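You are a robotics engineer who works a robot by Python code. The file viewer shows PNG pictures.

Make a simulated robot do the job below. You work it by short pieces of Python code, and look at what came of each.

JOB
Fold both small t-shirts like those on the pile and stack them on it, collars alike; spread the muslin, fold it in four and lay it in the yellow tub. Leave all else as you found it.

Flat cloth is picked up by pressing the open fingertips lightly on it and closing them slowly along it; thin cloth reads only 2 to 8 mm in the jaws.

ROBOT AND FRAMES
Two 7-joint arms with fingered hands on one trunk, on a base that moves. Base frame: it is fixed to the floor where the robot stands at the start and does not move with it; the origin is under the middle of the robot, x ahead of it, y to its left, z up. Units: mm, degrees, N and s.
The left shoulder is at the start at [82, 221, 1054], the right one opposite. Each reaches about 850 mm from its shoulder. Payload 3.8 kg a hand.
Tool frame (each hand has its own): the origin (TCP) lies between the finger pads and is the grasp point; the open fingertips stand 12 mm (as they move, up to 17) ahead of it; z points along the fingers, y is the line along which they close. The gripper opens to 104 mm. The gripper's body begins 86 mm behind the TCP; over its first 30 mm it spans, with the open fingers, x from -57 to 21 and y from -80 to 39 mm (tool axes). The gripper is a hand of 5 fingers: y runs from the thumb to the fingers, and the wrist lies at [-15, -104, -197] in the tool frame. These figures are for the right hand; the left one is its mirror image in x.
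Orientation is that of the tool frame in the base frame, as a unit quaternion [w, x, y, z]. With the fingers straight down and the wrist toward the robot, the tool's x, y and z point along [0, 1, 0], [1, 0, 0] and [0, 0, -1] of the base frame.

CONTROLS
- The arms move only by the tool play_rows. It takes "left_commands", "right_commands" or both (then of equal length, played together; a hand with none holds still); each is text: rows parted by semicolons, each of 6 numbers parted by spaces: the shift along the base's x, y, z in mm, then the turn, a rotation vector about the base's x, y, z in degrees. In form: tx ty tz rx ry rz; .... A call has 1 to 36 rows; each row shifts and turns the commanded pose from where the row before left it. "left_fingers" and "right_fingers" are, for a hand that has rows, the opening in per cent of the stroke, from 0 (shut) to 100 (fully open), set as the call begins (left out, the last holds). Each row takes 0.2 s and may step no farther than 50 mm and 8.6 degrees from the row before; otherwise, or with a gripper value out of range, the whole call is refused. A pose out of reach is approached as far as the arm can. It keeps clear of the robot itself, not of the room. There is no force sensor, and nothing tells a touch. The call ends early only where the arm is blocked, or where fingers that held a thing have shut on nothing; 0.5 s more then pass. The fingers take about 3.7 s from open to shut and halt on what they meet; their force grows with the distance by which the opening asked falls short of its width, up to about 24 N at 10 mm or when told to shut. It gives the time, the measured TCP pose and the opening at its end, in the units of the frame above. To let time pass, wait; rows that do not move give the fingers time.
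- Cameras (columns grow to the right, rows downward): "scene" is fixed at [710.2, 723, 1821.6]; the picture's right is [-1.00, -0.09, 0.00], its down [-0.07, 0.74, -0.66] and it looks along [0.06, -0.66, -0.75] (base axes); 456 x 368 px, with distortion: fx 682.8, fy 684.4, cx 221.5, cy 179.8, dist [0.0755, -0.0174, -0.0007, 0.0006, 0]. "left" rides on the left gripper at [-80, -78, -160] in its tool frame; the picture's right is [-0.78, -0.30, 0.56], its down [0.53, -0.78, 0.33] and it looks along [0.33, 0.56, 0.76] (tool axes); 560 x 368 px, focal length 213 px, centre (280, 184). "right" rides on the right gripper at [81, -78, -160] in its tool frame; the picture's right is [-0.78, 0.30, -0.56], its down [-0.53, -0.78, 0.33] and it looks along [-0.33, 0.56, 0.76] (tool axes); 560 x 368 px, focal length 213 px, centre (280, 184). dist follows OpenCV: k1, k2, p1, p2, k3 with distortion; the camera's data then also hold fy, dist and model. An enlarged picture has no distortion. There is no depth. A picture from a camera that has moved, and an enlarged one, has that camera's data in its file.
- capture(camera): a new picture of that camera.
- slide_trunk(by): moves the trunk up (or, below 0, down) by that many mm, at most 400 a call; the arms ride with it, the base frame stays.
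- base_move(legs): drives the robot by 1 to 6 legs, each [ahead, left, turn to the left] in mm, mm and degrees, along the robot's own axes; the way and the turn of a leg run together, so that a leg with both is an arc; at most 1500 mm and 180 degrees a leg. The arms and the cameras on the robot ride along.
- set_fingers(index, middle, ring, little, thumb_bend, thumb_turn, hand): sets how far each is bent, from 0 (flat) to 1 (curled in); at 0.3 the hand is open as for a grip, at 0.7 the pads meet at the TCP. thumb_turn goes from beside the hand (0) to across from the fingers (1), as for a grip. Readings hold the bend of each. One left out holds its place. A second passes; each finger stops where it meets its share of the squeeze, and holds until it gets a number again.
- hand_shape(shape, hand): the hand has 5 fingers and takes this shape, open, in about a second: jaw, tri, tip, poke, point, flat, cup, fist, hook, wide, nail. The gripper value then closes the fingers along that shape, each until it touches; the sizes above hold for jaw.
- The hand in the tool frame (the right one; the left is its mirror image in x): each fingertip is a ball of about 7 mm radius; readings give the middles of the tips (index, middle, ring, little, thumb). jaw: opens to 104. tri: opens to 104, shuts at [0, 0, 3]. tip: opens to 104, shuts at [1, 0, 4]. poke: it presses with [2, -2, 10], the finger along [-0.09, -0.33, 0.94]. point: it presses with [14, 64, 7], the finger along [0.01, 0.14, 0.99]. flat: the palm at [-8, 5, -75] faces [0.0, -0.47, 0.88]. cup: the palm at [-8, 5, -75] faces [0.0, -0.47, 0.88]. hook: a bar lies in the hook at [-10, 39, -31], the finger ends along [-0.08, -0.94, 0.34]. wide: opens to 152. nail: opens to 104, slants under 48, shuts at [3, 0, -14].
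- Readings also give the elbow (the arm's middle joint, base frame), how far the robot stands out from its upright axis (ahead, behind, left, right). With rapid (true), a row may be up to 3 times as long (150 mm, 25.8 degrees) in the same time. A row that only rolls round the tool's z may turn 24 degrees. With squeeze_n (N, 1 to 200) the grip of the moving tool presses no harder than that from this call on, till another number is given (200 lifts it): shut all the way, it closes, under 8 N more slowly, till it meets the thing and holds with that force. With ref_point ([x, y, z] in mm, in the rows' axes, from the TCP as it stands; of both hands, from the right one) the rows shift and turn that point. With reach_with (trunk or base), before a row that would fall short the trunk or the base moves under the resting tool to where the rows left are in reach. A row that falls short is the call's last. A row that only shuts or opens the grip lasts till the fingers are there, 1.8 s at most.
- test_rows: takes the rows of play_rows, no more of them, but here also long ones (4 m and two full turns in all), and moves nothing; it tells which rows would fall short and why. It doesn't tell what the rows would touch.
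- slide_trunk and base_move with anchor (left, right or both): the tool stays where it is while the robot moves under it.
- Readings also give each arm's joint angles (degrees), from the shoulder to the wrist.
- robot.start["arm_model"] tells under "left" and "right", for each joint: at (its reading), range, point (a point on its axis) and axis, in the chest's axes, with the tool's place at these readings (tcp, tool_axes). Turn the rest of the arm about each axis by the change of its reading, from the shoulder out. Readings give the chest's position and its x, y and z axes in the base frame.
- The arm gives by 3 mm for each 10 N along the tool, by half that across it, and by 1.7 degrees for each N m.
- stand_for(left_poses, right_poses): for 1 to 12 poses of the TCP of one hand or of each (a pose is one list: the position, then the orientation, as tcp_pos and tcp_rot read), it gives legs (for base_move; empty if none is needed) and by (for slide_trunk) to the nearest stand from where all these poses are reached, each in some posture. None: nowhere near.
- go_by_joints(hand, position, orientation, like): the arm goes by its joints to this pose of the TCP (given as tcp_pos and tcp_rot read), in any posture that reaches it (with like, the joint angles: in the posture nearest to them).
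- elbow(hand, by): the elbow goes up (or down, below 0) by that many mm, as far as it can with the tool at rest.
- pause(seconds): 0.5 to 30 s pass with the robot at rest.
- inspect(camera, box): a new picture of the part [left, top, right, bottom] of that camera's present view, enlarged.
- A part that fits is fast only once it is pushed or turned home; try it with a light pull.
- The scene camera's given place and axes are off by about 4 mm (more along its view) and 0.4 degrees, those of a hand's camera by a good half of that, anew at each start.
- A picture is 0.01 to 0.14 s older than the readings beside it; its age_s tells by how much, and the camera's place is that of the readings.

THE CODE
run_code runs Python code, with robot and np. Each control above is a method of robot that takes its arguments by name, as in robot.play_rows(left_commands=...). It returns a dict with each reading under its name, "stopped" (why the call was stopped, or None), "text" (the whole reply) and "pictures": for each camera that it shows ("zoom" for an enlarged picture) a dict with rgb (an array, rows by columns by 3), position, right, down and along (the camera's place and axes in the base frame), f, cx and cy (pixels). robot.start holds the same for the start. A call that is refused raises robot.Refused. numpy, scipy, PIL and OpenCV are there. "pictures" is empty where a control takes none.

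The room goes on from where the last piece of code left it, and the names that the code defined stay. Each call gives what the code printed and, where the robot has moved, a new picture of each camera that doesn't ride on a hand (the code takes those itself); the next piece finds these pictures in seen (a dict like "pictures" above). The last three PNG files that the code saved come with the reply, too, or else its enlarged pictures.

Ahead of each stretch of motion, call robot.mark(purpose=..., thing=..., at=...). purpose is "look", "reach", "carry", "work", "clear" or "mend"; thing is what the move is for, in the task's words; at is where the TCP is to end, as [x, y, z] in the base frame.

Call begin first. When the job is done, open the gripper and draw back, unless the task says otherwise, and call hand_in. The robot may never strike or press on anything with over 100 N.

Request:
begin()

```text
The code runs in /workdir/runs/start0.
clock: 0.0
left_tcp_pos: [518.8, 204.5, 978.9]
left_tcp_rot: [0.001, 0.711, 0.703, 0.0]
left_grip_width: 103.6
left_shape: jaw
left_bend: [0.3, 0.3, 0.3, 0.3, 0.3, 0.97]
left_fingertips: [[-6.3, 57.5, 2.9], [11.7, 59.3, 3.9], [27.5, 59.8, -0.2], [43.0, 56.8, -18.3], [-0.2, -59.4, 1.5]]
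left_joint angles: [83.1, 57.0, -43.1, 122.0, 63.0, -98.5, 49.9]
left_elbow: [254.0, 455.0, 1009.0]
right_tcp_pos: [507.1, -188.0, 966.6]
right_tcp_rot: [-0.003, 0.708, 0.706, -0.001]
right_grip_width: 103.6
right_shape: jaw
right_bend: [0.3, 0.3, 0.3, 0.3, 0.3, 0.97]
right_fingertips: [[6.0, 58.2, 3.0], [-11.2, 58.5, 3.8], [-27.9, 59.7, -0.1], [-43.5, 56.5, -19.4], [0.3, -59.0, 2.3]]
right_joint angles: [86.3, 57.9, -49.0, 125.0, 63.5, -97.4, 55.4]
right_elbow: [254.1, -457.1, 1017.1]
trunk travel left (down, up): [-143.0, 313.0]
robot x, y, heading: [-1.0, 2.3, -0.1]
stands out: [600.0, 320.0, 540.0, 530.0]
chest position: [44.0, -0.2, 1063.8]
chest axes: [[0.9672, 0.0, -0.254], [0.0, 1.0, 0.0], [0.254, 0.0, 0.9672]]
at 0 s; pictures: scene
```

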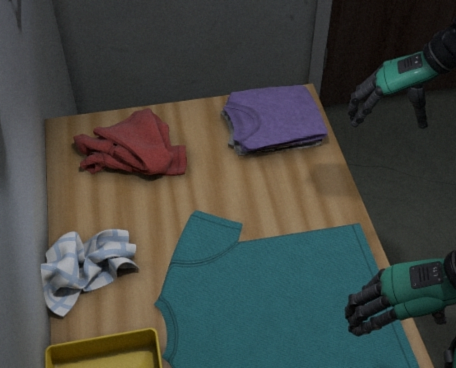

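```python
import numpy as np, cv2, json
from PIL import Image
print(robot.start.keys())
for k,v in robot.start.items():
    if k not in('pictures','text'): print(k, v)
p=robot.start['pictures']['scene']
print({k:v for k,v in p.items() if k!='rgb'})
L=robot.capture(camera='left'); R=robot.capture(camera='right')
for n,r in (('left',L),('right',R)):
    q=r['pictures'][n]
    print({k:v for k,v in q.items() if k!='rgb'})
    Image.fromarray(q['rgb']).resize((1120,736),Image.LANCZOS).save(n+'0.png')
Image.fromarray(p['rgb']).resize((456*3,368*3),Image.LANCZOS).save('scene0.png')
```

```text
dict_keys(['stopped', 'text', 'clock', 'left_tcp_pos', 'left_tcp_rot', 'left_grip_width', 'left_shape', 'left_bend', 'left_fingertips', 'left_joint angles', 'left_elbow', 'right_tcp_pos', 'right_tcp_rot', 'right_grip_width', 'right_shape', 'right_bend', 'right_fingertips', 'right_joint angles', 'right_elbow', 'trunk travel left (down, up)', 'robot x, y, heading', 'stands out', 'chest position', 'chest axes', 'pictures', 'arm_model'])
stopped None
clock 0.0
left_tcp_pos [518.8, 204.5, 978.9]
left_tcp_rot [0.001, 0.711, 0.703, 0.0]
left_grip_width 103.6
left_shape jaw
left_bend [0.3, 0.3, 0.3, 0.3, 0.3, 0.97]
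left_fingertips [[-6.3, 57.5, 2.9], [11.7, 59.3, 3.9], [27.5, 59.8, -0.2], [43.0, 56.8, -18.3], [-0.2, -59.4, 1.5]]
left_joint angles [83.1, 57.0, -43.1, 122.0, 63.0, -98.5, 49.9]
left_elbow [254.0, 455.0, 1009.0]
right_tcp_pos [507.1, -188.0, 966.6]
right_tcp_rot [-0.003, 0.708, 0.706, -0.001]
right_grip_width 103.6
right_shape jaw
right_bend [0.3, 0.3, 0.3, 0.3, 0.3, 0.97]
right_fingertips [[6.0, 58.2, 3.0], [-11.2, 58.5, 3.8], [-27.9, 59.7, -0.1], [-43.5, 56.5, -19.4], [0.3, -59.0, 2.3]]
right_joint angles [86.3, 57.9, -49.0, 125.0, 63.5, -97.4, 55.4]
right_elbow [254.1, -457.1, 1017.1]
trunk travel left (down, up) [-143.0, 313.0]
robot x, y, heading [-1.0, 2.3, -0.1]
stands out [600.0, 320.0, 540.0, 530.0]
chest position [44.0, -0.2, 1063.8]
chest axes [[0.9672, 0.0, -0.254], [0.0, 1.0, 0.0], [0.254, 0.0, 0.9672]]
arm_model {'left': {'at': [83.09, 56.99, -43.1, 122.03, 62.98, -98.51, 49.93], 'range': [[-66.0, 170.0], [-23.0, 147.0], [-147.0, 147.0], [2.0, 144.0], [-164.0, 164.0], [-115.0, 115.0], [-172.0, 172.0]], 'point': [[39.6, 152.1, 0.2], [39.6, 221.1, 0.2], [87.0, 294.6, -5.5], [217.0, 455.0, 0.5], [269.1, 390.3, 71.2], [329.3, 220.7, 203.0], [372.5, 220.4, 168.9]], 'axis': [[0.0, -1.0, 0.0], [0.12, 0.0, 0.9928], [-0.5409, -0.8386, 0.0654], [0.5258, -0.3978, -0.7519], [-0.2696, 0.7604, -0.5909], [-0.4797, -0.6381, -0.6022], [-0.7858, 0.0072, 0.6184]], 'slides': [False, False, False, False, False, False, False], 'tcp': [480.5, 204.4, 38.9], 'tool_axes': [[0.0102, 0.9999, 0.0013], [0.9668, -0.0102, 0.2555], [0.2555, -0.0013, -0.9668]]}, 'right': {'at': [86.29, 57.87, -49.01, 125.01, 63.47, -97.4, 55.37], 'range': [[-66.0, 170.0], [-23.0, 147.0], [-147.0, 147.0], [2.0, 144.0], [-164.0, 164.0], [-115.0, 115.0], [-172.0, 172.0]], 'point': [[39.6, -152.1, 0.2], [39.6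, -221.1, 0.2], [86.1, -295.3, -2.8], [214.7, -456.5, 8.3], [265.6, -384.7, 72.7], [321.9, -203.0, 189.2], [364.9, -203.1, 154.9]], 'axis': [[0.0, -1.0, 0.0], [-0.0644, 0.0, -0.9979], [0.5307, -0.8468, -0.0342], [-0.5058, -0.3489, 0.789], [0.2525, 0.8146, 0.5221], [0.5121, -0.5703, 0.6422], [0.7816, -0.0006, -0.6237]], 'slides': [False, False, False, False, False, False, False], 'tcp': [472.2, -188.1, 24.1], 'tool_axes': [[0.002, 1.0, 0.0016], [0.9685, -0.0024, 0.2489], [0.2489, 0.0011, -0.9685]]}}
{'position': array([ 710.2,  723. , 1821.6]), 'right': array([-0.9955, -0.0947,  0.    ]), 'down': array([-0.0709,  0.7446, -0.6637]), 'along': array([ 0.0629, -0.6607, -0.748 ]), 'f': 682.8, 'cx': 221.5, 'cy': 179.8, 'fy': 684.4, 'dist': array([ 0.0755, -0.0174, -0.0007,  0.0006,  0.    ]), 'model': 'radial', 'age_s': 0.045}
{'position': array([ 439.8,  125.4, 1139.1]), 'right': array([-0.3033, -0.7739, -0.5559]), 'down': array([-0.7713,  0.542 , -0.3336]), 'along': array([ 0.5595,  0.3276, -0.7613]), 'f': 213.3, 'cx': 280.0, 'cy': 184.0, 'age_s': 0.028}
{'position': array([ 429.8, -107.6, 1127.1]), 'right': array([ 0.2976, -0.7773,  0.5543]), 'down': array([-0.78  , -0.5327, -0.3282]), 'along': array([ 0.5505, -0.3347, -0.7649]), 'f': 213.3, 'cx': 280.0, 'cy': 184.0, 'age_s': 0.053}
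at 0 s; pictures: left0.png, right0.png, scene0.png
```

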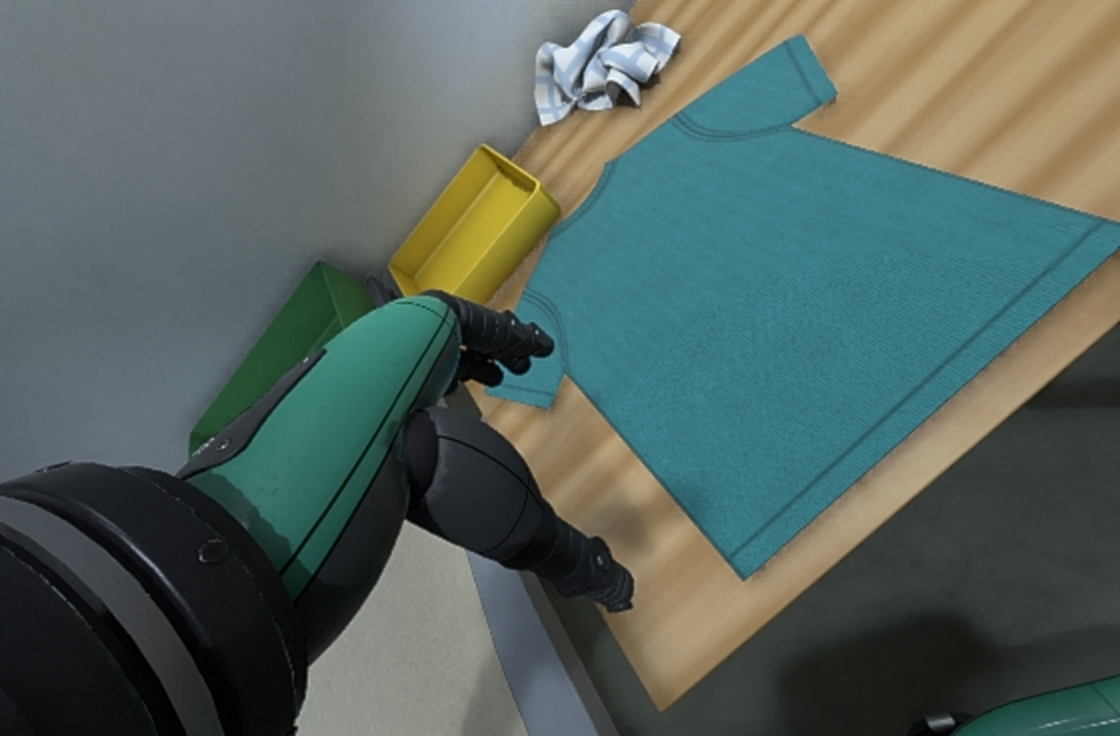

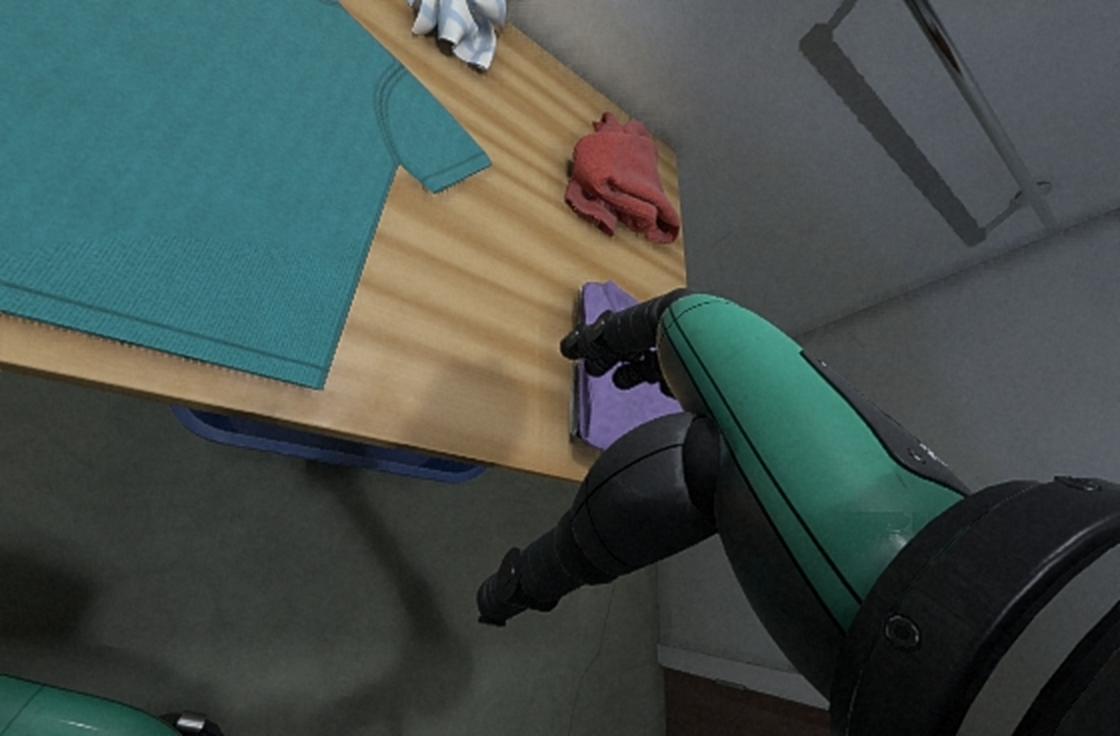

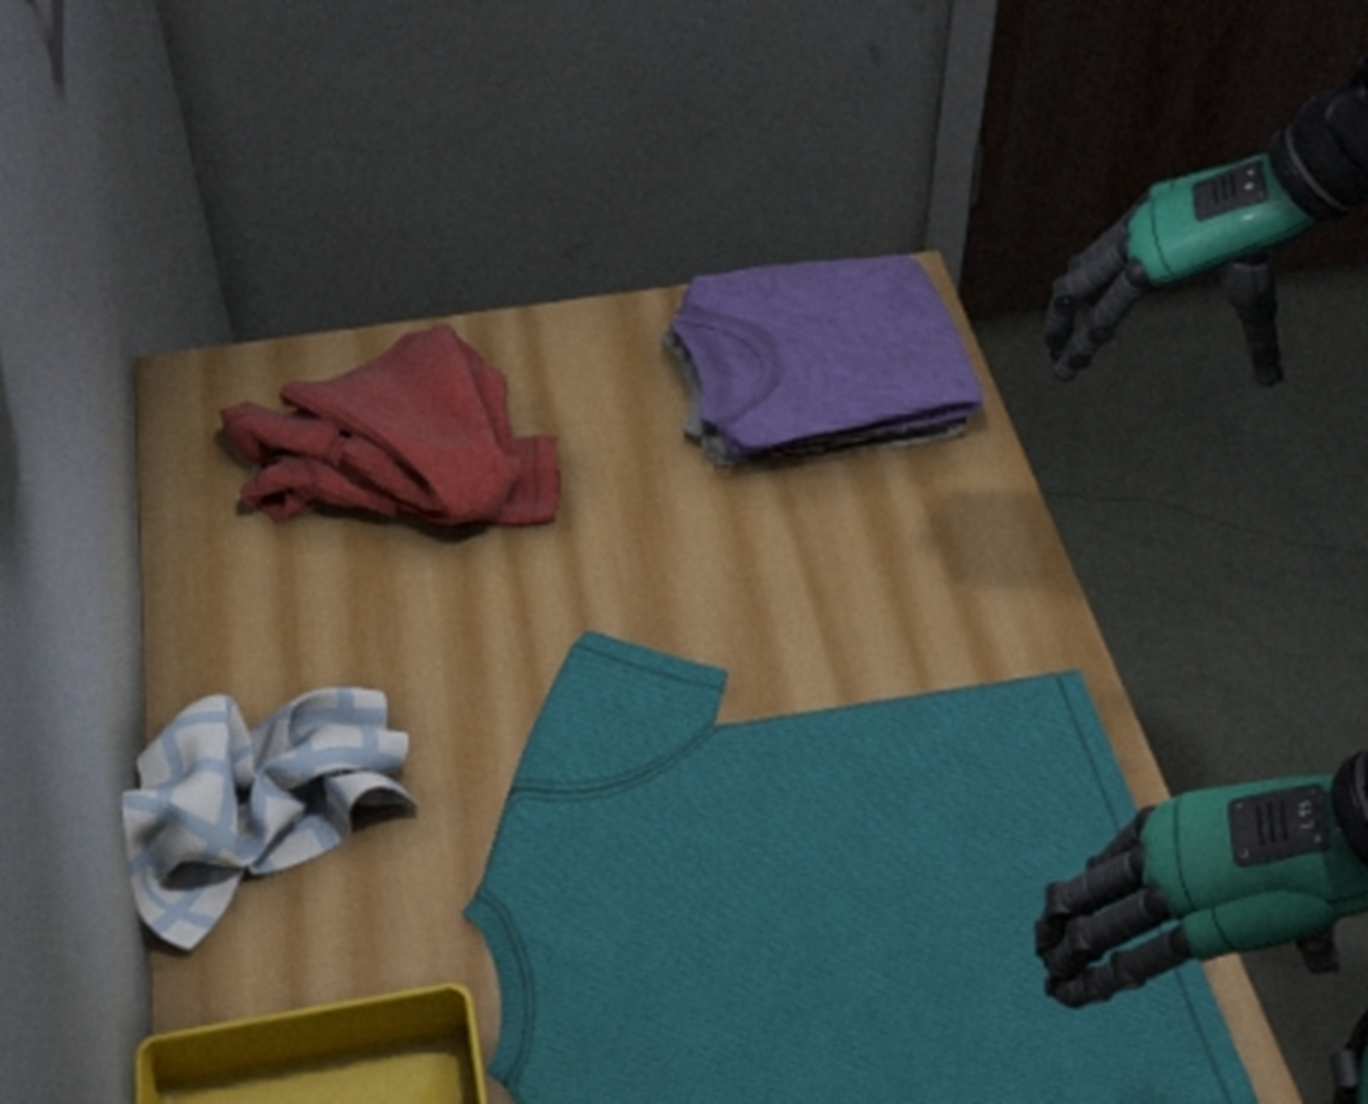

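```python
S0=robot.start['pictures']['scene']; L0=L['pictures']['left']; R0=R['pictures']['right']
def ray(p,u,v):
    fx=p['f']; fy=p.get('fy',fx)
    if 'dist' in p and p['dist'] is not None:
        K=np.array([[fx,0,p['cx']],[0,fy,p['cy']],[0,0,1.]])
        x,y=cv2.undistortPoints(np.array([[[u,v]]],float),K,np.array(p['dist'],float))[0,0]
    else:
        x=(u-p['cx'])/fx; y=(v-p['cy'])/fy
    d=np.array(p['along'])+x*np.array(p['right'])+y*np.array(p['down'])
    return np.array(p['position'],float), d/np.linalg.norm(d)
def hit(p,u,v,z):
    o,d=ray(p,u,v); return o+d*(z-o[2])/d[2]
def proj(p,P):
    P=np.asarray(P,float); d=P-np.array(p['position'])
    z=d@np.array(p['along']); x=d@np.array(p['right'])/z; y=d@np.array(p['down'])/z
    if 'dist' in p and p['dist'] is not None:
        k1,k2,p1,p2,k3=p['dist']; r2=x*x+y*y; k=1+k1*r2+k2*r2*r2+k3*r2**3
        x,y=x*k+2*p1*x*y+p2*(r2+2*x*x), y*k+p1*(r2+2*y*y)+2*p2*x*y
    return np.stack([p['cx']+p['f']*x, p['cy']+p.get('fy',p['f'])*y],-1), z
def tri(obs):
    A=np.zeros((3,3)); b=np.zeros(3); rs=[]
    for p,u,v in obs:
        o,d=ray(p,u,v); M=np.eye(3)-np.outer(d,d); A+=M; b+=M@o; rs.append((o,M))
    X=np.linalg.solve(A,b); return X,[round(float(np.linalg.norm(M@(X-o))),1) for o,M in rs]
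for n,o in dict(hemR=[(S0,1080/3,671/3),(R0,161,194)],slT=[(S0,587/3,631/3),(R0,491/2,83),(L0,803/2,17.5)],slB=[(S0,727/3,670/3),(R0,216,96.5),(L0,419,49.5)],pit=[(S0,715/3,727/3),(R0,199.5,82.5),(L0,793/2,62.5)],col=[(S0,464/3,912/3),(L0,607/2,162/2)]).items():
    print(n,tri(o))
z=robot.inspect(camera='scene',box=[210,70,340,170]); print({k:v for k,v in z['pictures']['zoom'].items() if k!='rgb'}, z['pictures']['zoom']['rgb'].shape)
Zp=z['pictures']['zoom']; Image.fromarray(Zp['rgb']).save('z1.png')
z=robot.inspect(camera='scene',box=[65,95,195,195]); Zr=z['pictures']['zoom']; Image.fromarray(Zr['rgb']).save('z2.png')
z=robot.inspect(camera='scene',box=[30,220,160,325]); Zm=z['pictures']['zoom']; Image.fromarray(Zm['rgb']).save('z3.png')
```

```text
hemR (array([528.99382112, -85.50551696, 812.12282812]), [1.5, 1.5])
slT (array([835.94650541, -89.3955829 , 807.30636737]), [1.6, 5.0, 3.5])
slB (array([744.52473184, -62.11783284, 810.22598811]), [3.2, 3.2, 1.1])
pit (array([750.2603709 , -24.68308344, 807.72943477]), [1.3, 3.2, 4.0])
col (array([883.04521819, 118.06405835, 810.49586672]), [2.9, 2.9])
{'position': array([ 710.2,  723. , 1821.6]), 'right': array([-0.9955, -0.0947,  0.    ]), 'down': array([-0.0709,  0.7446, -0.6637]), 'along': array([ 0.0629, -0.6607, -0.748 ]), 'f': 2401.2, 'cx': 40.3, 'cy': 395.5, 'age_s': 0.045} (373, 456, 3)
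at 0 s; pictures: z1.png, z2.png, z3.png
```

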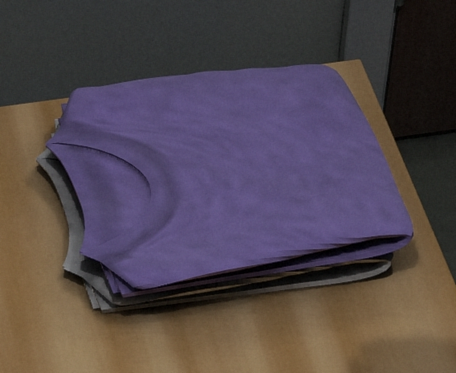

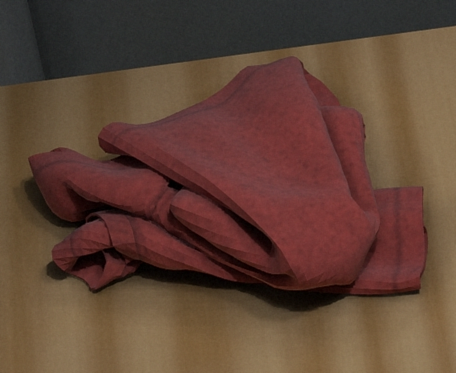

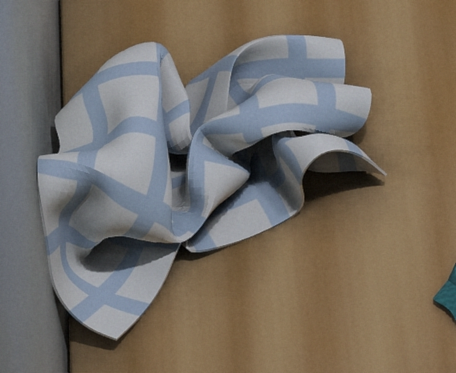

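```python
ZT=808.
def ortho(p,z=ZT,xr=(450,1150),yr=(-600,620),s=1.0,grid=True,step=50):
    # picture: up=+x, left=+y
    xs=np.arange(xr[1],xr[0],-1/s); ys=np.arange(yr[1],yr[0],-1/s)
    X,Y=np.meshgrid(xs,ys,indexing='ij')
    P=np.stack([X,Y,np.full_like(X,z)],-1)
    uv,dz=proj(p,P.reshape(-1,3)); uv=uv.reshape(X.shape+(2,)).astype(np.float32); uv[dz.reshape(X.shape)<=0]=-100
    im=cv2.remap(np.ascontiguousarray(p['rgb']),uv[...,0],uv[...,1],cv2.INTER_CUBIC)
    if grid: im=addgrid(im,xr,yr,s,step)
    return im
def addgrid(im,xr,yr,s,step=50):
    im=im.copy(); ov=im.copy()
    for x in range(int(np.ceil(xr[0]/step)*step),int(xr[1])+1,step):
        r=int(round((xr[1]-x)*s)); cv2.line(ov,(0,r),(im.shape[1],r),(255,255,255),1)
    for y in range(int(np.ceil(yr[0]/step)*step),int(yr[1])+1,step):
        c=int(round((yr[1]-y)*s)); cv2.line(ov,(c,0),(c,im.shape[0]),(255,255,255),1)
    im=cv2.addWeighted(ov,0.22,im,0.78,0)
    for x in range(int(np.ceil(xr[0]/step)*step),int(xr[1])+1,step):
        r=int(round((xr[1]-x)*s)); cv2.putText(im,str(x),(0,r-2),0,0.4,(255,255,0),1,cv2.LINE_AA)
    for y in range(int(np.ceil(yr[0]/step)*step),int(yr[1])+1,step):
        c=int(round((yr[1]-y)*s)); cv2.putText(im,str(y),(c-12,12),0,0.38,(255,255,0),1,cv2.LINE_AA)
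    return im
def save(im,n): Image.fromarray(im).save(n)
save(ortho(S0),'o1.png'); save(ortho(L0),'o2.png'); save(ortho(R0),'o3.png')
```

```text
at 0 s; pictures: o1.png, o2.png, o3.png
```

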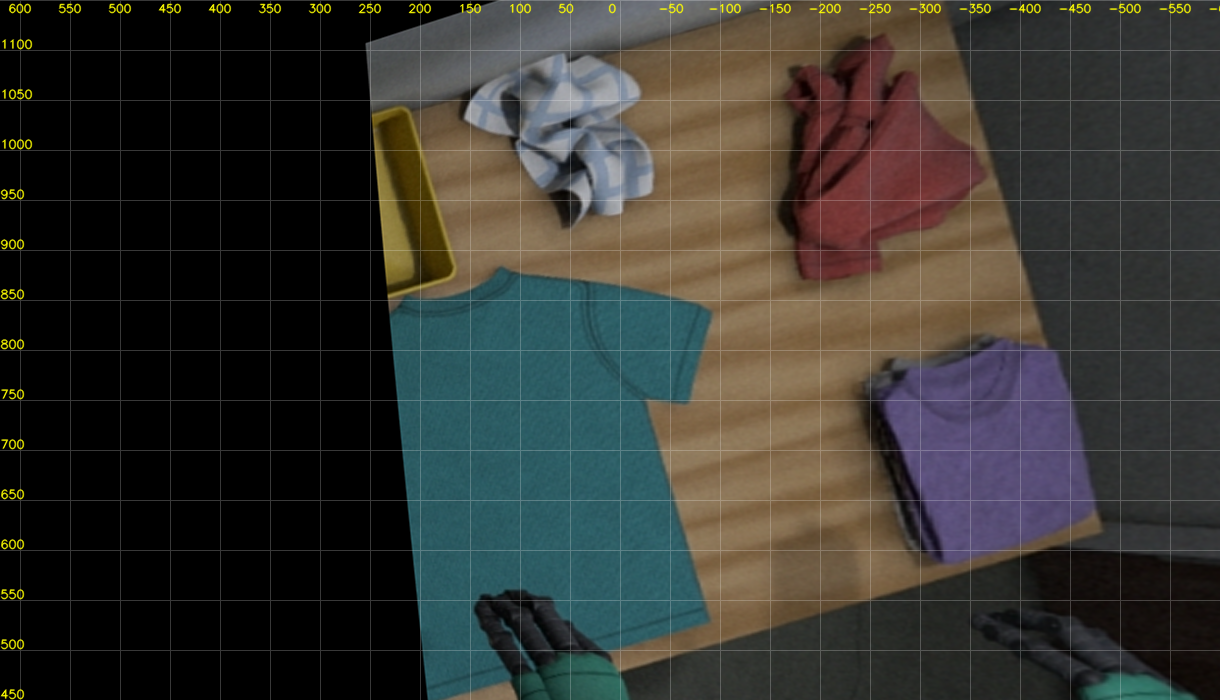

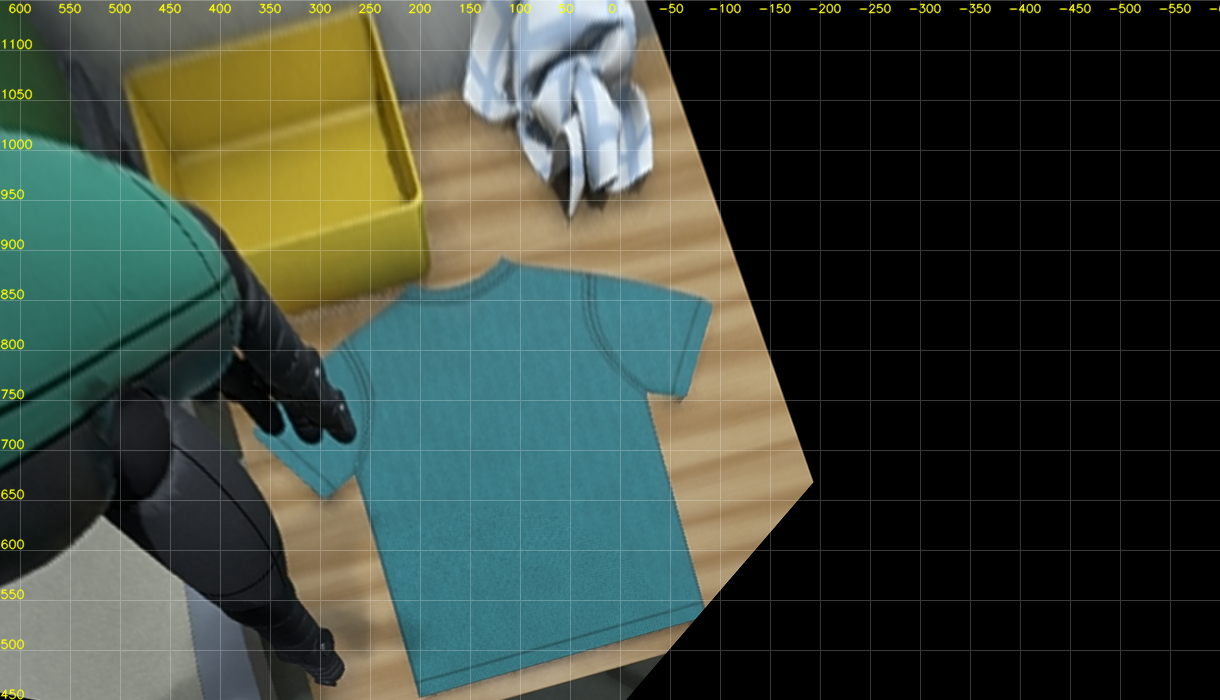

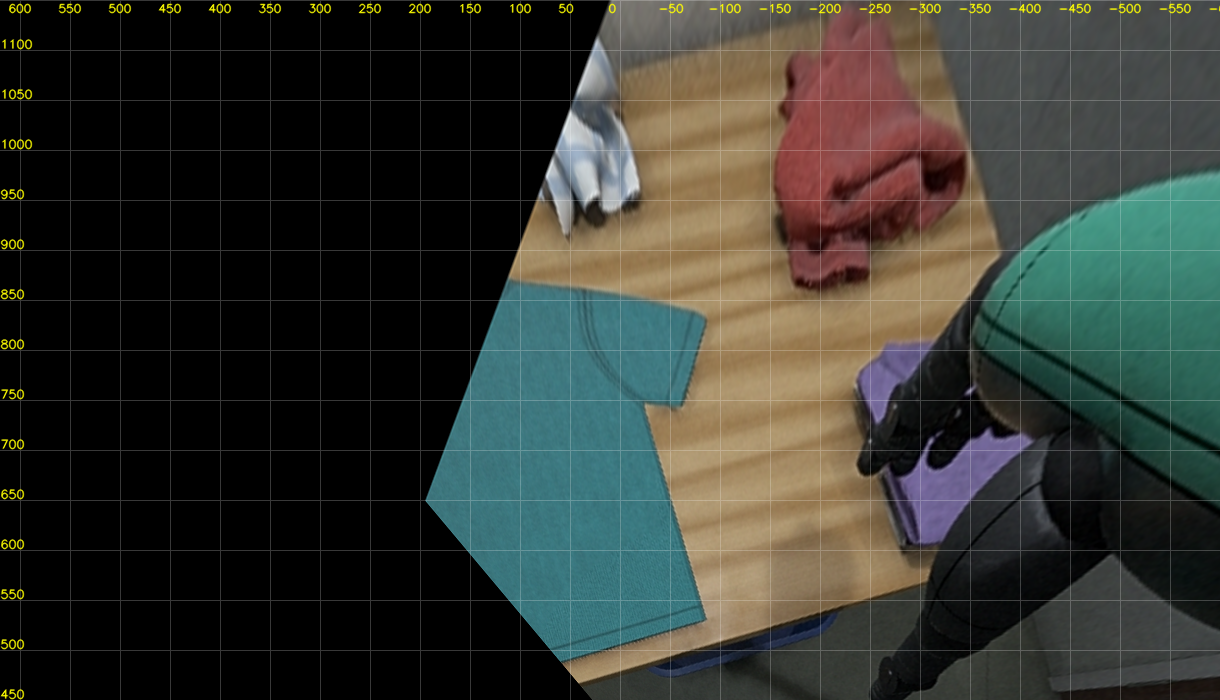

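```python
a=hit(S0,937/3,251/3,ZT); b=hit(S0,1300/3,1100/3,ZT); c=hit(S0,136/3,358/3,ZT); d=hit(L0,662/2,712/2,ZT); e=hit(L0,1119/2,331/2,ZT)
print(a,b,c,d,e)
print(np.degrees(np.arctan2(a[0]-b[0],b[1]-a[1])),np.degrees(np.arctan2(c[1]-a[1],c[0]-a[0])),np.degrees(np.arctan2(e[0]-d[0],d[1]-e[1])))
TH=np.radians(15.8)
RT=np.array([[np.cos(TH),-np.sin(TH),0],[np.sin(TH),np.cos(TH),0],[0,0,1.]])
def T2B(p): return np.asarray(p,float)@RT.T
def B2T(p): return np.asarray(p,float)@RT
print([B2T(x).round() for x in (a,b,c,d,e)])
def big(cam,box=None,nx=3,ny=3):
    W,H=(456,368) if cam=='scene' else (560,368)
    if box is None: box=[0,0,W,H]
    out=[]
    w=(box[2]-box[0])/nx; h=(box[3]-box[1])/ny
    for i in range(nx):
        for j in range(ny):
            bb=[max(0,int(box[0]+i*w-3)),max(0,int(box[1]+j*h-3)),min(W,int(box[0]+(i+1)*w+4)),min(H,int(box[1]+(j+1)*h+4))]
            out.append(robot.inspect(camera=cam,box=bb)['pictures']['zoom'])
    return out
def orthoT(ps,z=ZT,ur=(420,1080),vr=(-680,260),s=1.4,grid=True,step=50):
    if isinstance(ps,dict): ps=[ps]
    xs=ur[1]-np.arange(int((ur[1]-ur[0])*s))/s; ys=vr[1]-np.arange(int((vr[1]-vr[0])*s))/s
    X,Y=np.meshgrid(xs,ys,indexing='ij')
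    P=T2B(np.stack([X,Y,np.full_like(X,z)],-1).reshape(-1,3))
    im=np.zeros(X.shape+(3,),np.uint8)
    for p in ps:
        uv,dz=proj(p,P); uv=uv.reshape(X.shape+(2,)).astype(np.float32); h,w=p['rgb'].shape[:2]
        ok=(dz.reshape(X.shape)>0)&(uv[...,0]>1)&(uv[...,0]<w-2)&(uv[...,1]>1)&(uv[...,1]<h-2)
        uv[~ok]=-100
        t=cv2.remap(np.ascontiguousarray(p['rgb']),uv[...,0],uv[...,1],cv2.INTER_CUBIC); im[ok]=t[ok]
    if grid: im=addgrid(im,ur,vr,s,step)
    return im
def gain(im,g=1.4): return np.clip(im.astype(float)*g,0,255).astype(np.uint8)
SB0=big('scene',[20,60,450,368]); LB0=big('left',[180,0,560,368],3,3); RB0=big('right',[0,0,380,260],3,3)
save(gain(orthoT(SB0),1.3),'o1.png'); save(orthoT(LB0),'o2.png'); save(orthoT(RB0),'o3.png')
```

```text
[ 618.64762335 -480.01253455  808.        ] [424.53704356 188.65301136 808.        ] [1187.33711419 -308.36565751  808.        ] [401.38017    290.38216736 808.        ] [491.69638833 -40.85249943 808.        ]
16.18777373803961 16.79532749994536 15.251816684210478
[array([ 465., -630.,  808.]), array([460.,  66., 808.]), array([1059., -620.,  808.]), array([465., 170., 808.]), array([ 462., -173.,  808.])]
at 0 s; pictures: o1.png, o2.png, o3.png
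```

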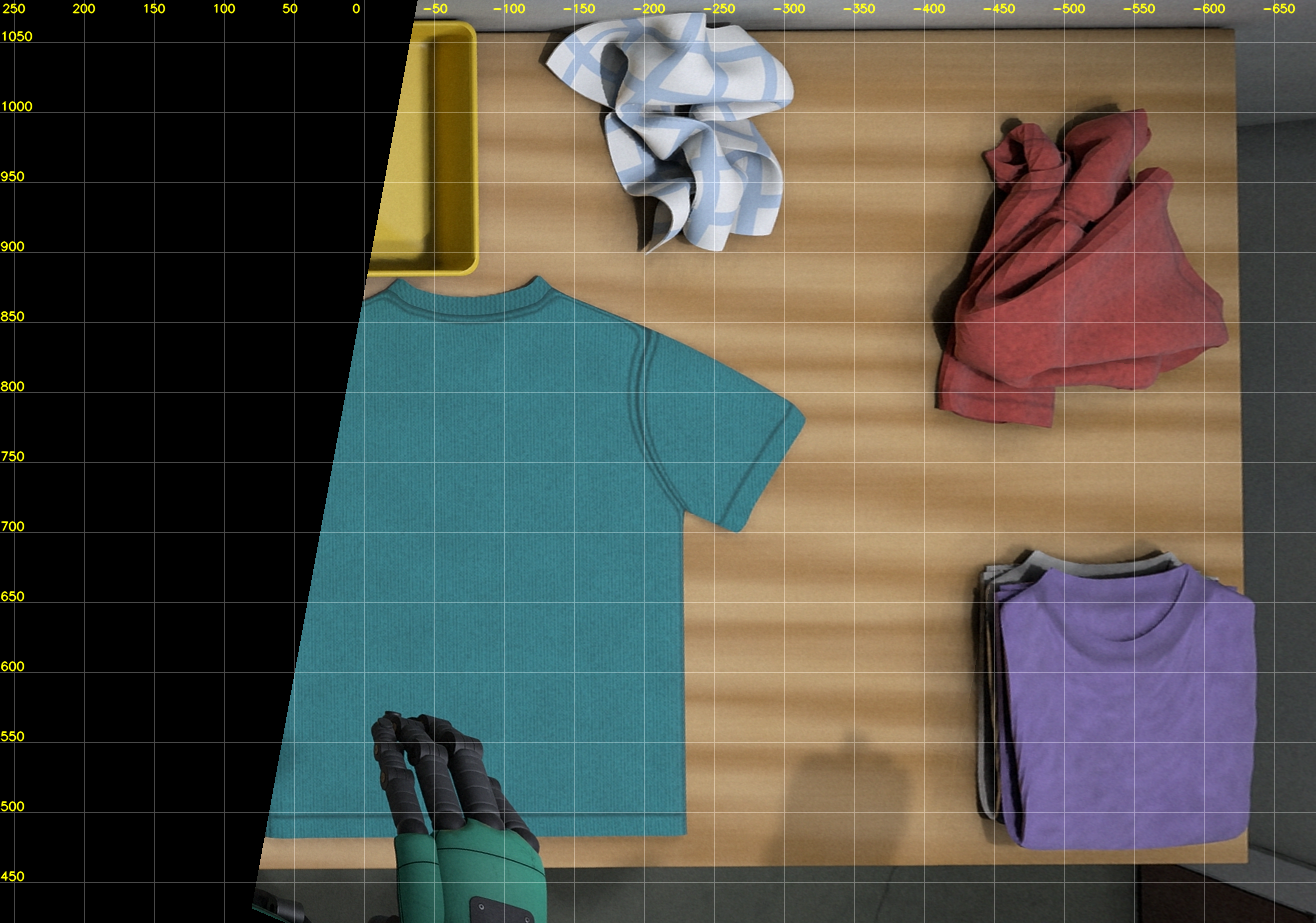

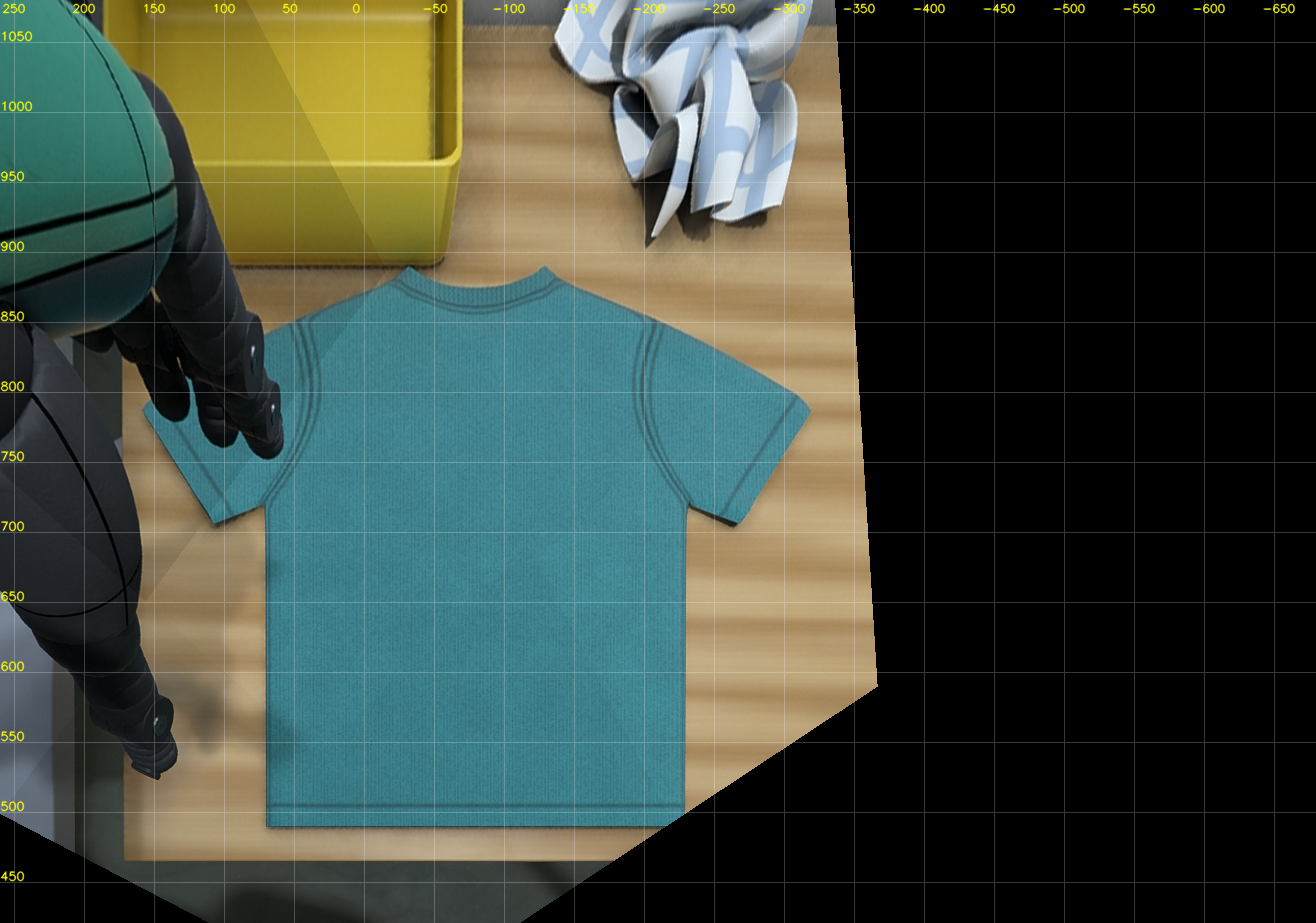

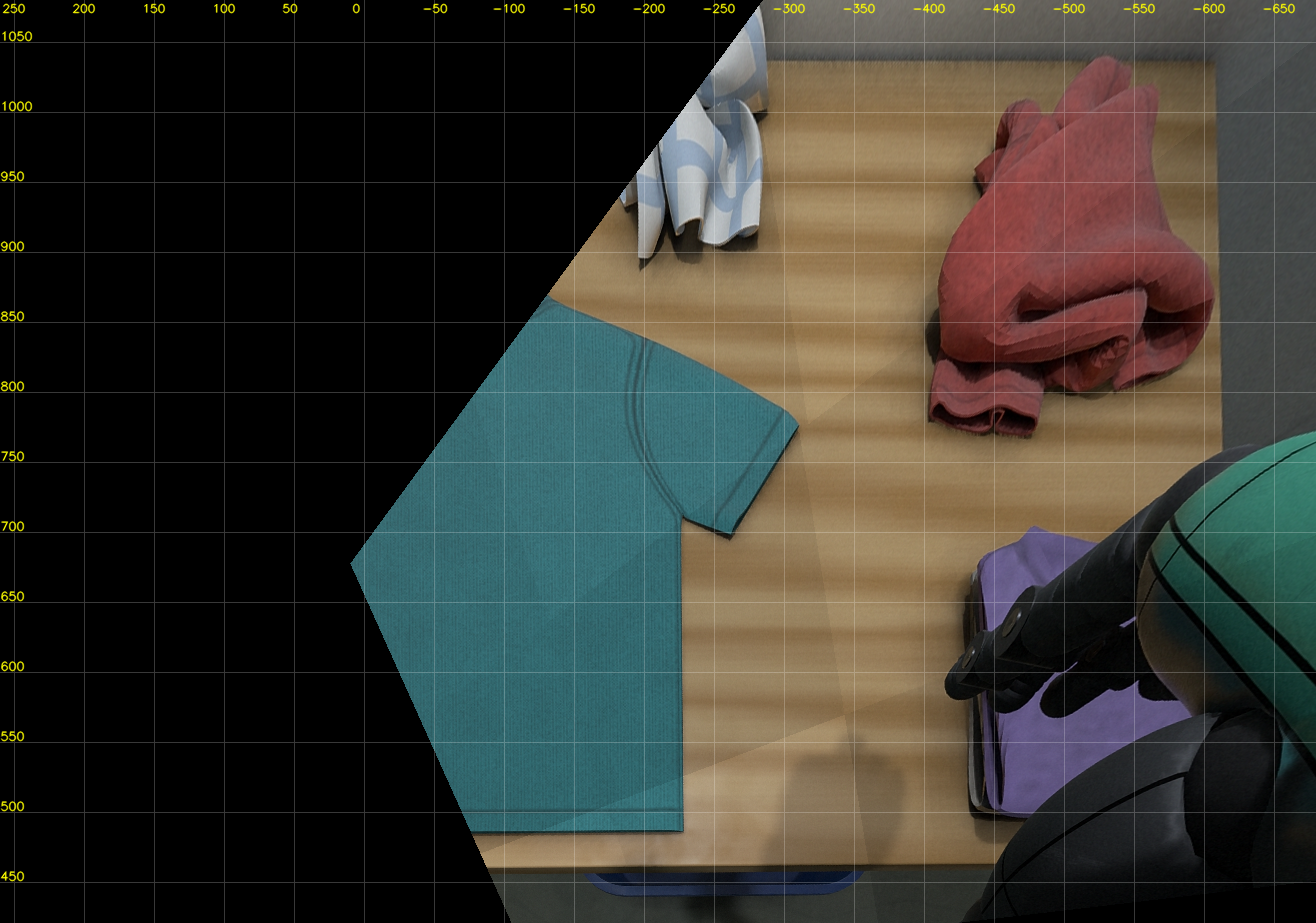

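```python
def zoom(cam,box,n=None,up=2,g=1.0):
    p=robot.inspect(camera=cam,box=[int(b) for b in box])['pictures']['zoom']
    if n: save(gain(cv2.resize(p['rgb'],None,fx=up,fy=up,interpolation=cv2.INTER_CUBIC),g),n)
    return p
Rr=zoom('right',[270,50,360,130],'z1.png',g=1.2)
Rp=zoom('right',[270,130,360,235],'z2.png',g=1.2)
Rs=zoom('right',[180,40,260,110],'z3.png',g=1.2)
```

```text
at 0 s; pictures: z1.png, z2.png, z3.png
```

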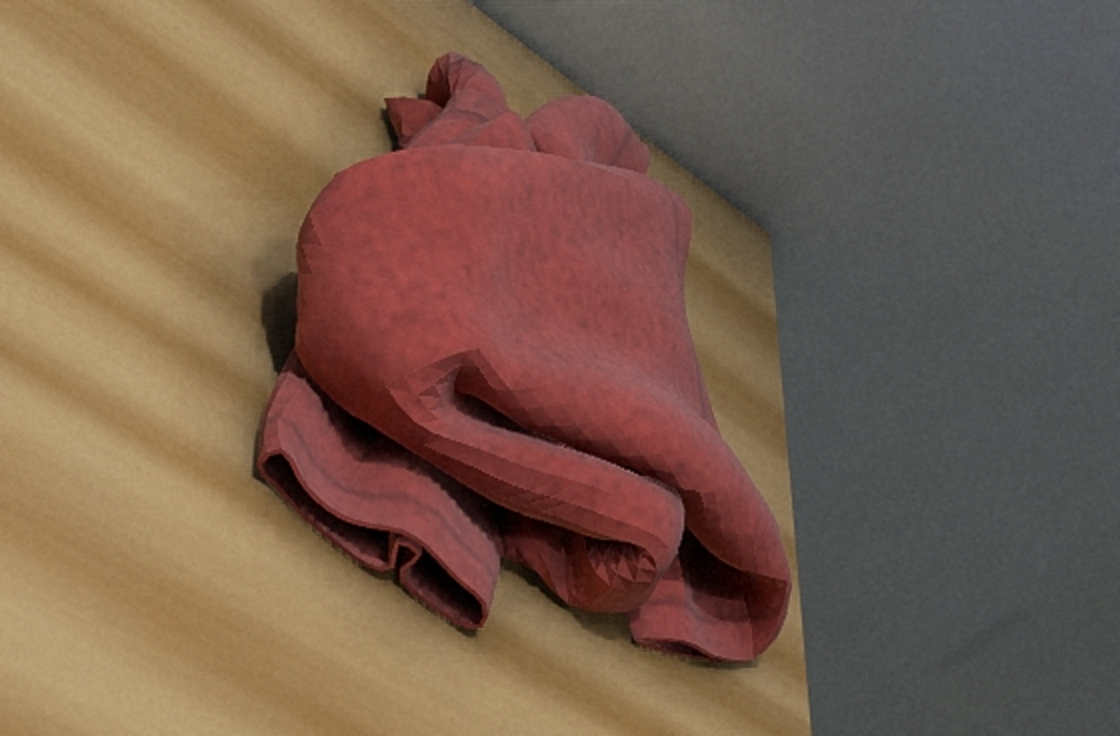

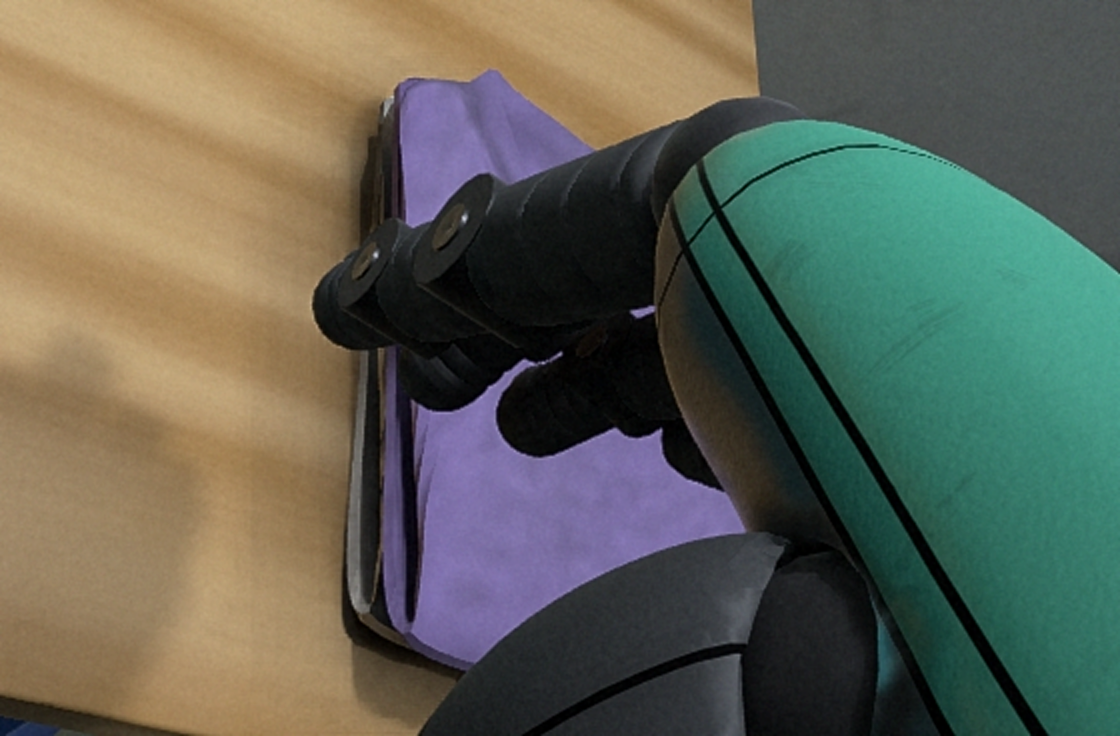

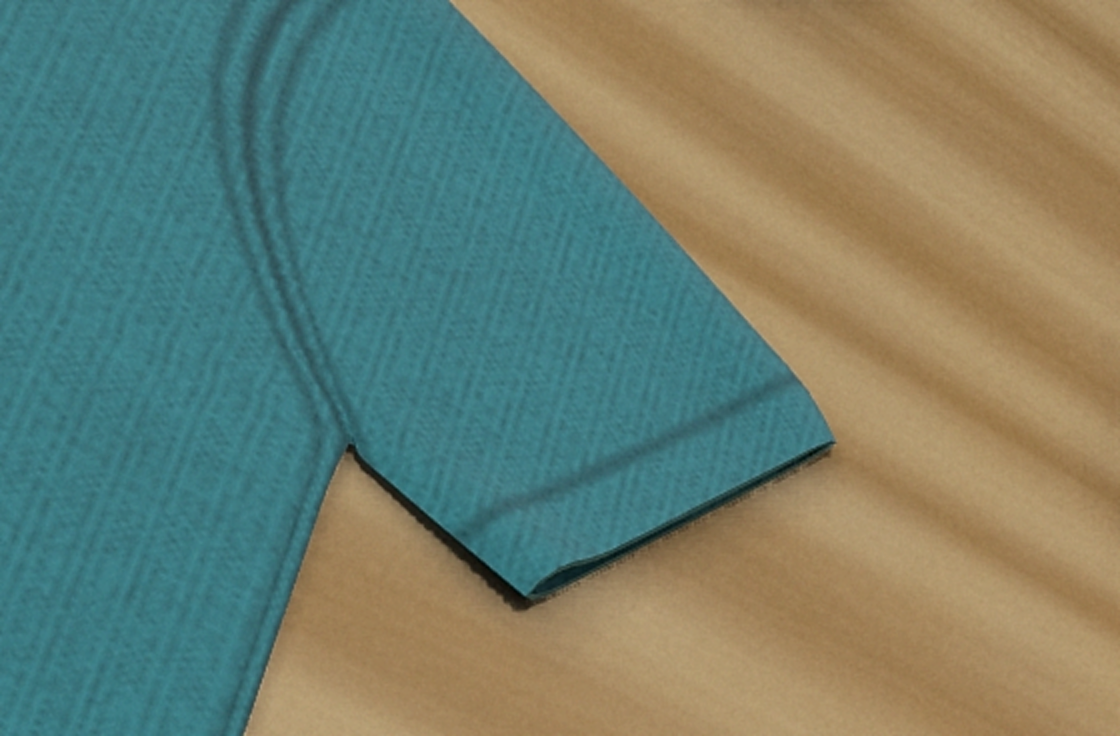

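```python
from scipy.spatial.transform import Rotation as Rot, Slerp
from scipy.optimize import least_squares
AM=robot.start['arm_model']
def q2R(q): return Rot.from_quat([q[1],q[2],q[3],q[0]]).as_matrix()
def R2q(R): 
    q=Rot.from_matrix(R).as_quat(); return [float(q[3]),float(q[0]),float(q[1]),float(q[2])]
def oriT(yaw,pitch=0.,roll=0.):
    # table frame. yaw: heading of tool y; pitch>0: fingers tilt toward tool y (wrist sinks); roll about tool y
    R0=np.array([[0,1,0],[1,0,0],[0,0,-1.]]).T
    return Rot.from_euler('z',yaw,degrees=True).as_matrix()@Rot.from_euler('y',-pitch,degrees=True).as_matrix()@Rot.from_euler('x',roll,degrees=True).as_matrix()@R0
def poseB(p,R): return [float(x) for x in T2B(p)]+R2q(RT@R)
def rod(a,t):
    K=np.array([[0,-a[2],a[1]],[a[2],0,-a[0]],[-a[1],a[0],0]]); return np.eye(3)+np.sin(t)*K+(1-np.cos(t))*K@K
MD={h:dict(at=np.array(AM[h]['at']),pt=np.array(AM[h]['point']),ax=np.array([np.array(a)/np.linalg.norm(a) for a in AM[h]['axis']]),tcp=np.array(AM[h]['tcp']),R=np.array(AM[h]['tool_axes']).T,rg=np.array(AM[h]['range'])) for h in('left','right')}
def fk(h,q):
    m=MD[h]; R=np.eye(3); t=np.zeros(3); pts=[]; axs=[]
    for i in range(7):
        pts.append(R@m['pt'][i]+t); axs.append(R@m['ax'][i])
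        Ri=rod(m['ax'][i],np.radians(q[i]-m['at'][i])); t=t+R@(m['pt'][i]-Ri@m['pt'][i]); R=R@Ri
    return R@m['tcp']+t, R@m['R'], np.array(pts), np.array(axs)
for h in MD: print(h, np.linalg.norm(MD[h]['pt'][3]-MD[h]['pt'][1]),np.linalg.norm(MD[h]['pt'][5]-MD[h]['pt'][3]), MD[h]['R'].T@MD[h]['ax'][6], MD[h]['R'].T@(MD[h]['pt'][5]-MD[h]['tcp']))
lp=[poseB([800,110,820],oriT(-70)),poseB([800,-100,820],oriT(-70)),poseB([505,-215,820],oriT(-70)),poseB([850,-10,820],oriT(0))]
rp=[poseB([505,55,820],oriT(70)),poseB([800,-270,820],oriT(70)),poseB([800,-60,820],oriT(70)),poseB([850,-150,820],oriT(0))]
r=robot.stand_for(left_poses=lp,right_poses=rp); print(r['text'])
for u in (850,900,950,1000,1050,1100):
    r=robot.stand_for(right_poses=[poseB([u,-300,820],oriT(0))]); print(u,r['text'])
```

```text
left 293.564405199268 329.4146778757741 [-1.19602868e-05 -6.01798111e-01 -7.98669532e-01] [  14.96946 -104.41887 -197.30467]
right 293.4940885264983 329.3613517096382 [-3.47217255e-05  6.01772016e-01  7.98632719e-01] [ -14.93644 -104.4364  -197.32541]
legs: [[225.0, 0.0, 0.0], [0.0, 0.0, 15.0]]
by: 0.0
850 legs: [[225.0, 75.0, 0.0]]
by: 0.0
900 legs: [[225.0, 75.0, 0.0], [0.0, 0.0, 15.0]]
by: 0.0
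950 legs: [[225.0, 75.0, 0.0], [0.0, 0.0, 15.0]]
by: -100.0
1000 legs: [[225.0, 75.0, 0.0], [0.0, 0.0, 30.0]]
by: -100.0
1050 legs: [[300.0, -225.0, 0.0], [0.0, 0.0, 60.0]]
by: -100.0
1100 legs: [[300.0, -225.0, 0.0], [0.0, 0.0, 60.0]]
by: -100.0
at 0 s; pictures: scene
```

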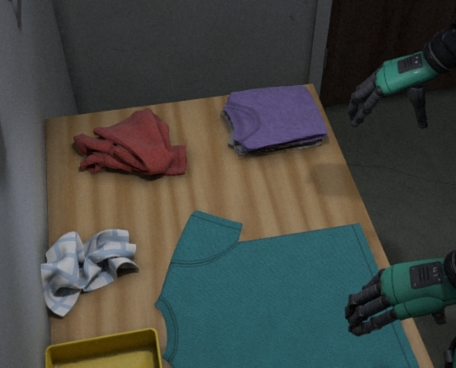

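```python
La=zoom('left',[150,200,400,368],'z1.png',g=1.3)
Lb=zoom('left',[80,50,300,230],'z2.png',g=1.3)
Lm=zoom('left',[255,0,350,70],'z3.png',g=1.0)
# tub rim corners
for n,o in dict(nr=[(S0,468/3,990/3),(L0,560/2,208/2)],fr=[(S0,141/3,1043/3),(L0,485/2,145/2)]).items():
    X,e=tri(o); print(n,B2T(X).round(),e)
```

```text
nr [883. -60. 824.] [5.9, 5.9]
fr [1055.  -56.  852.] [3.9, 3.9]
at 0 s; pictures: z1.png, z2.png, z3.png
```

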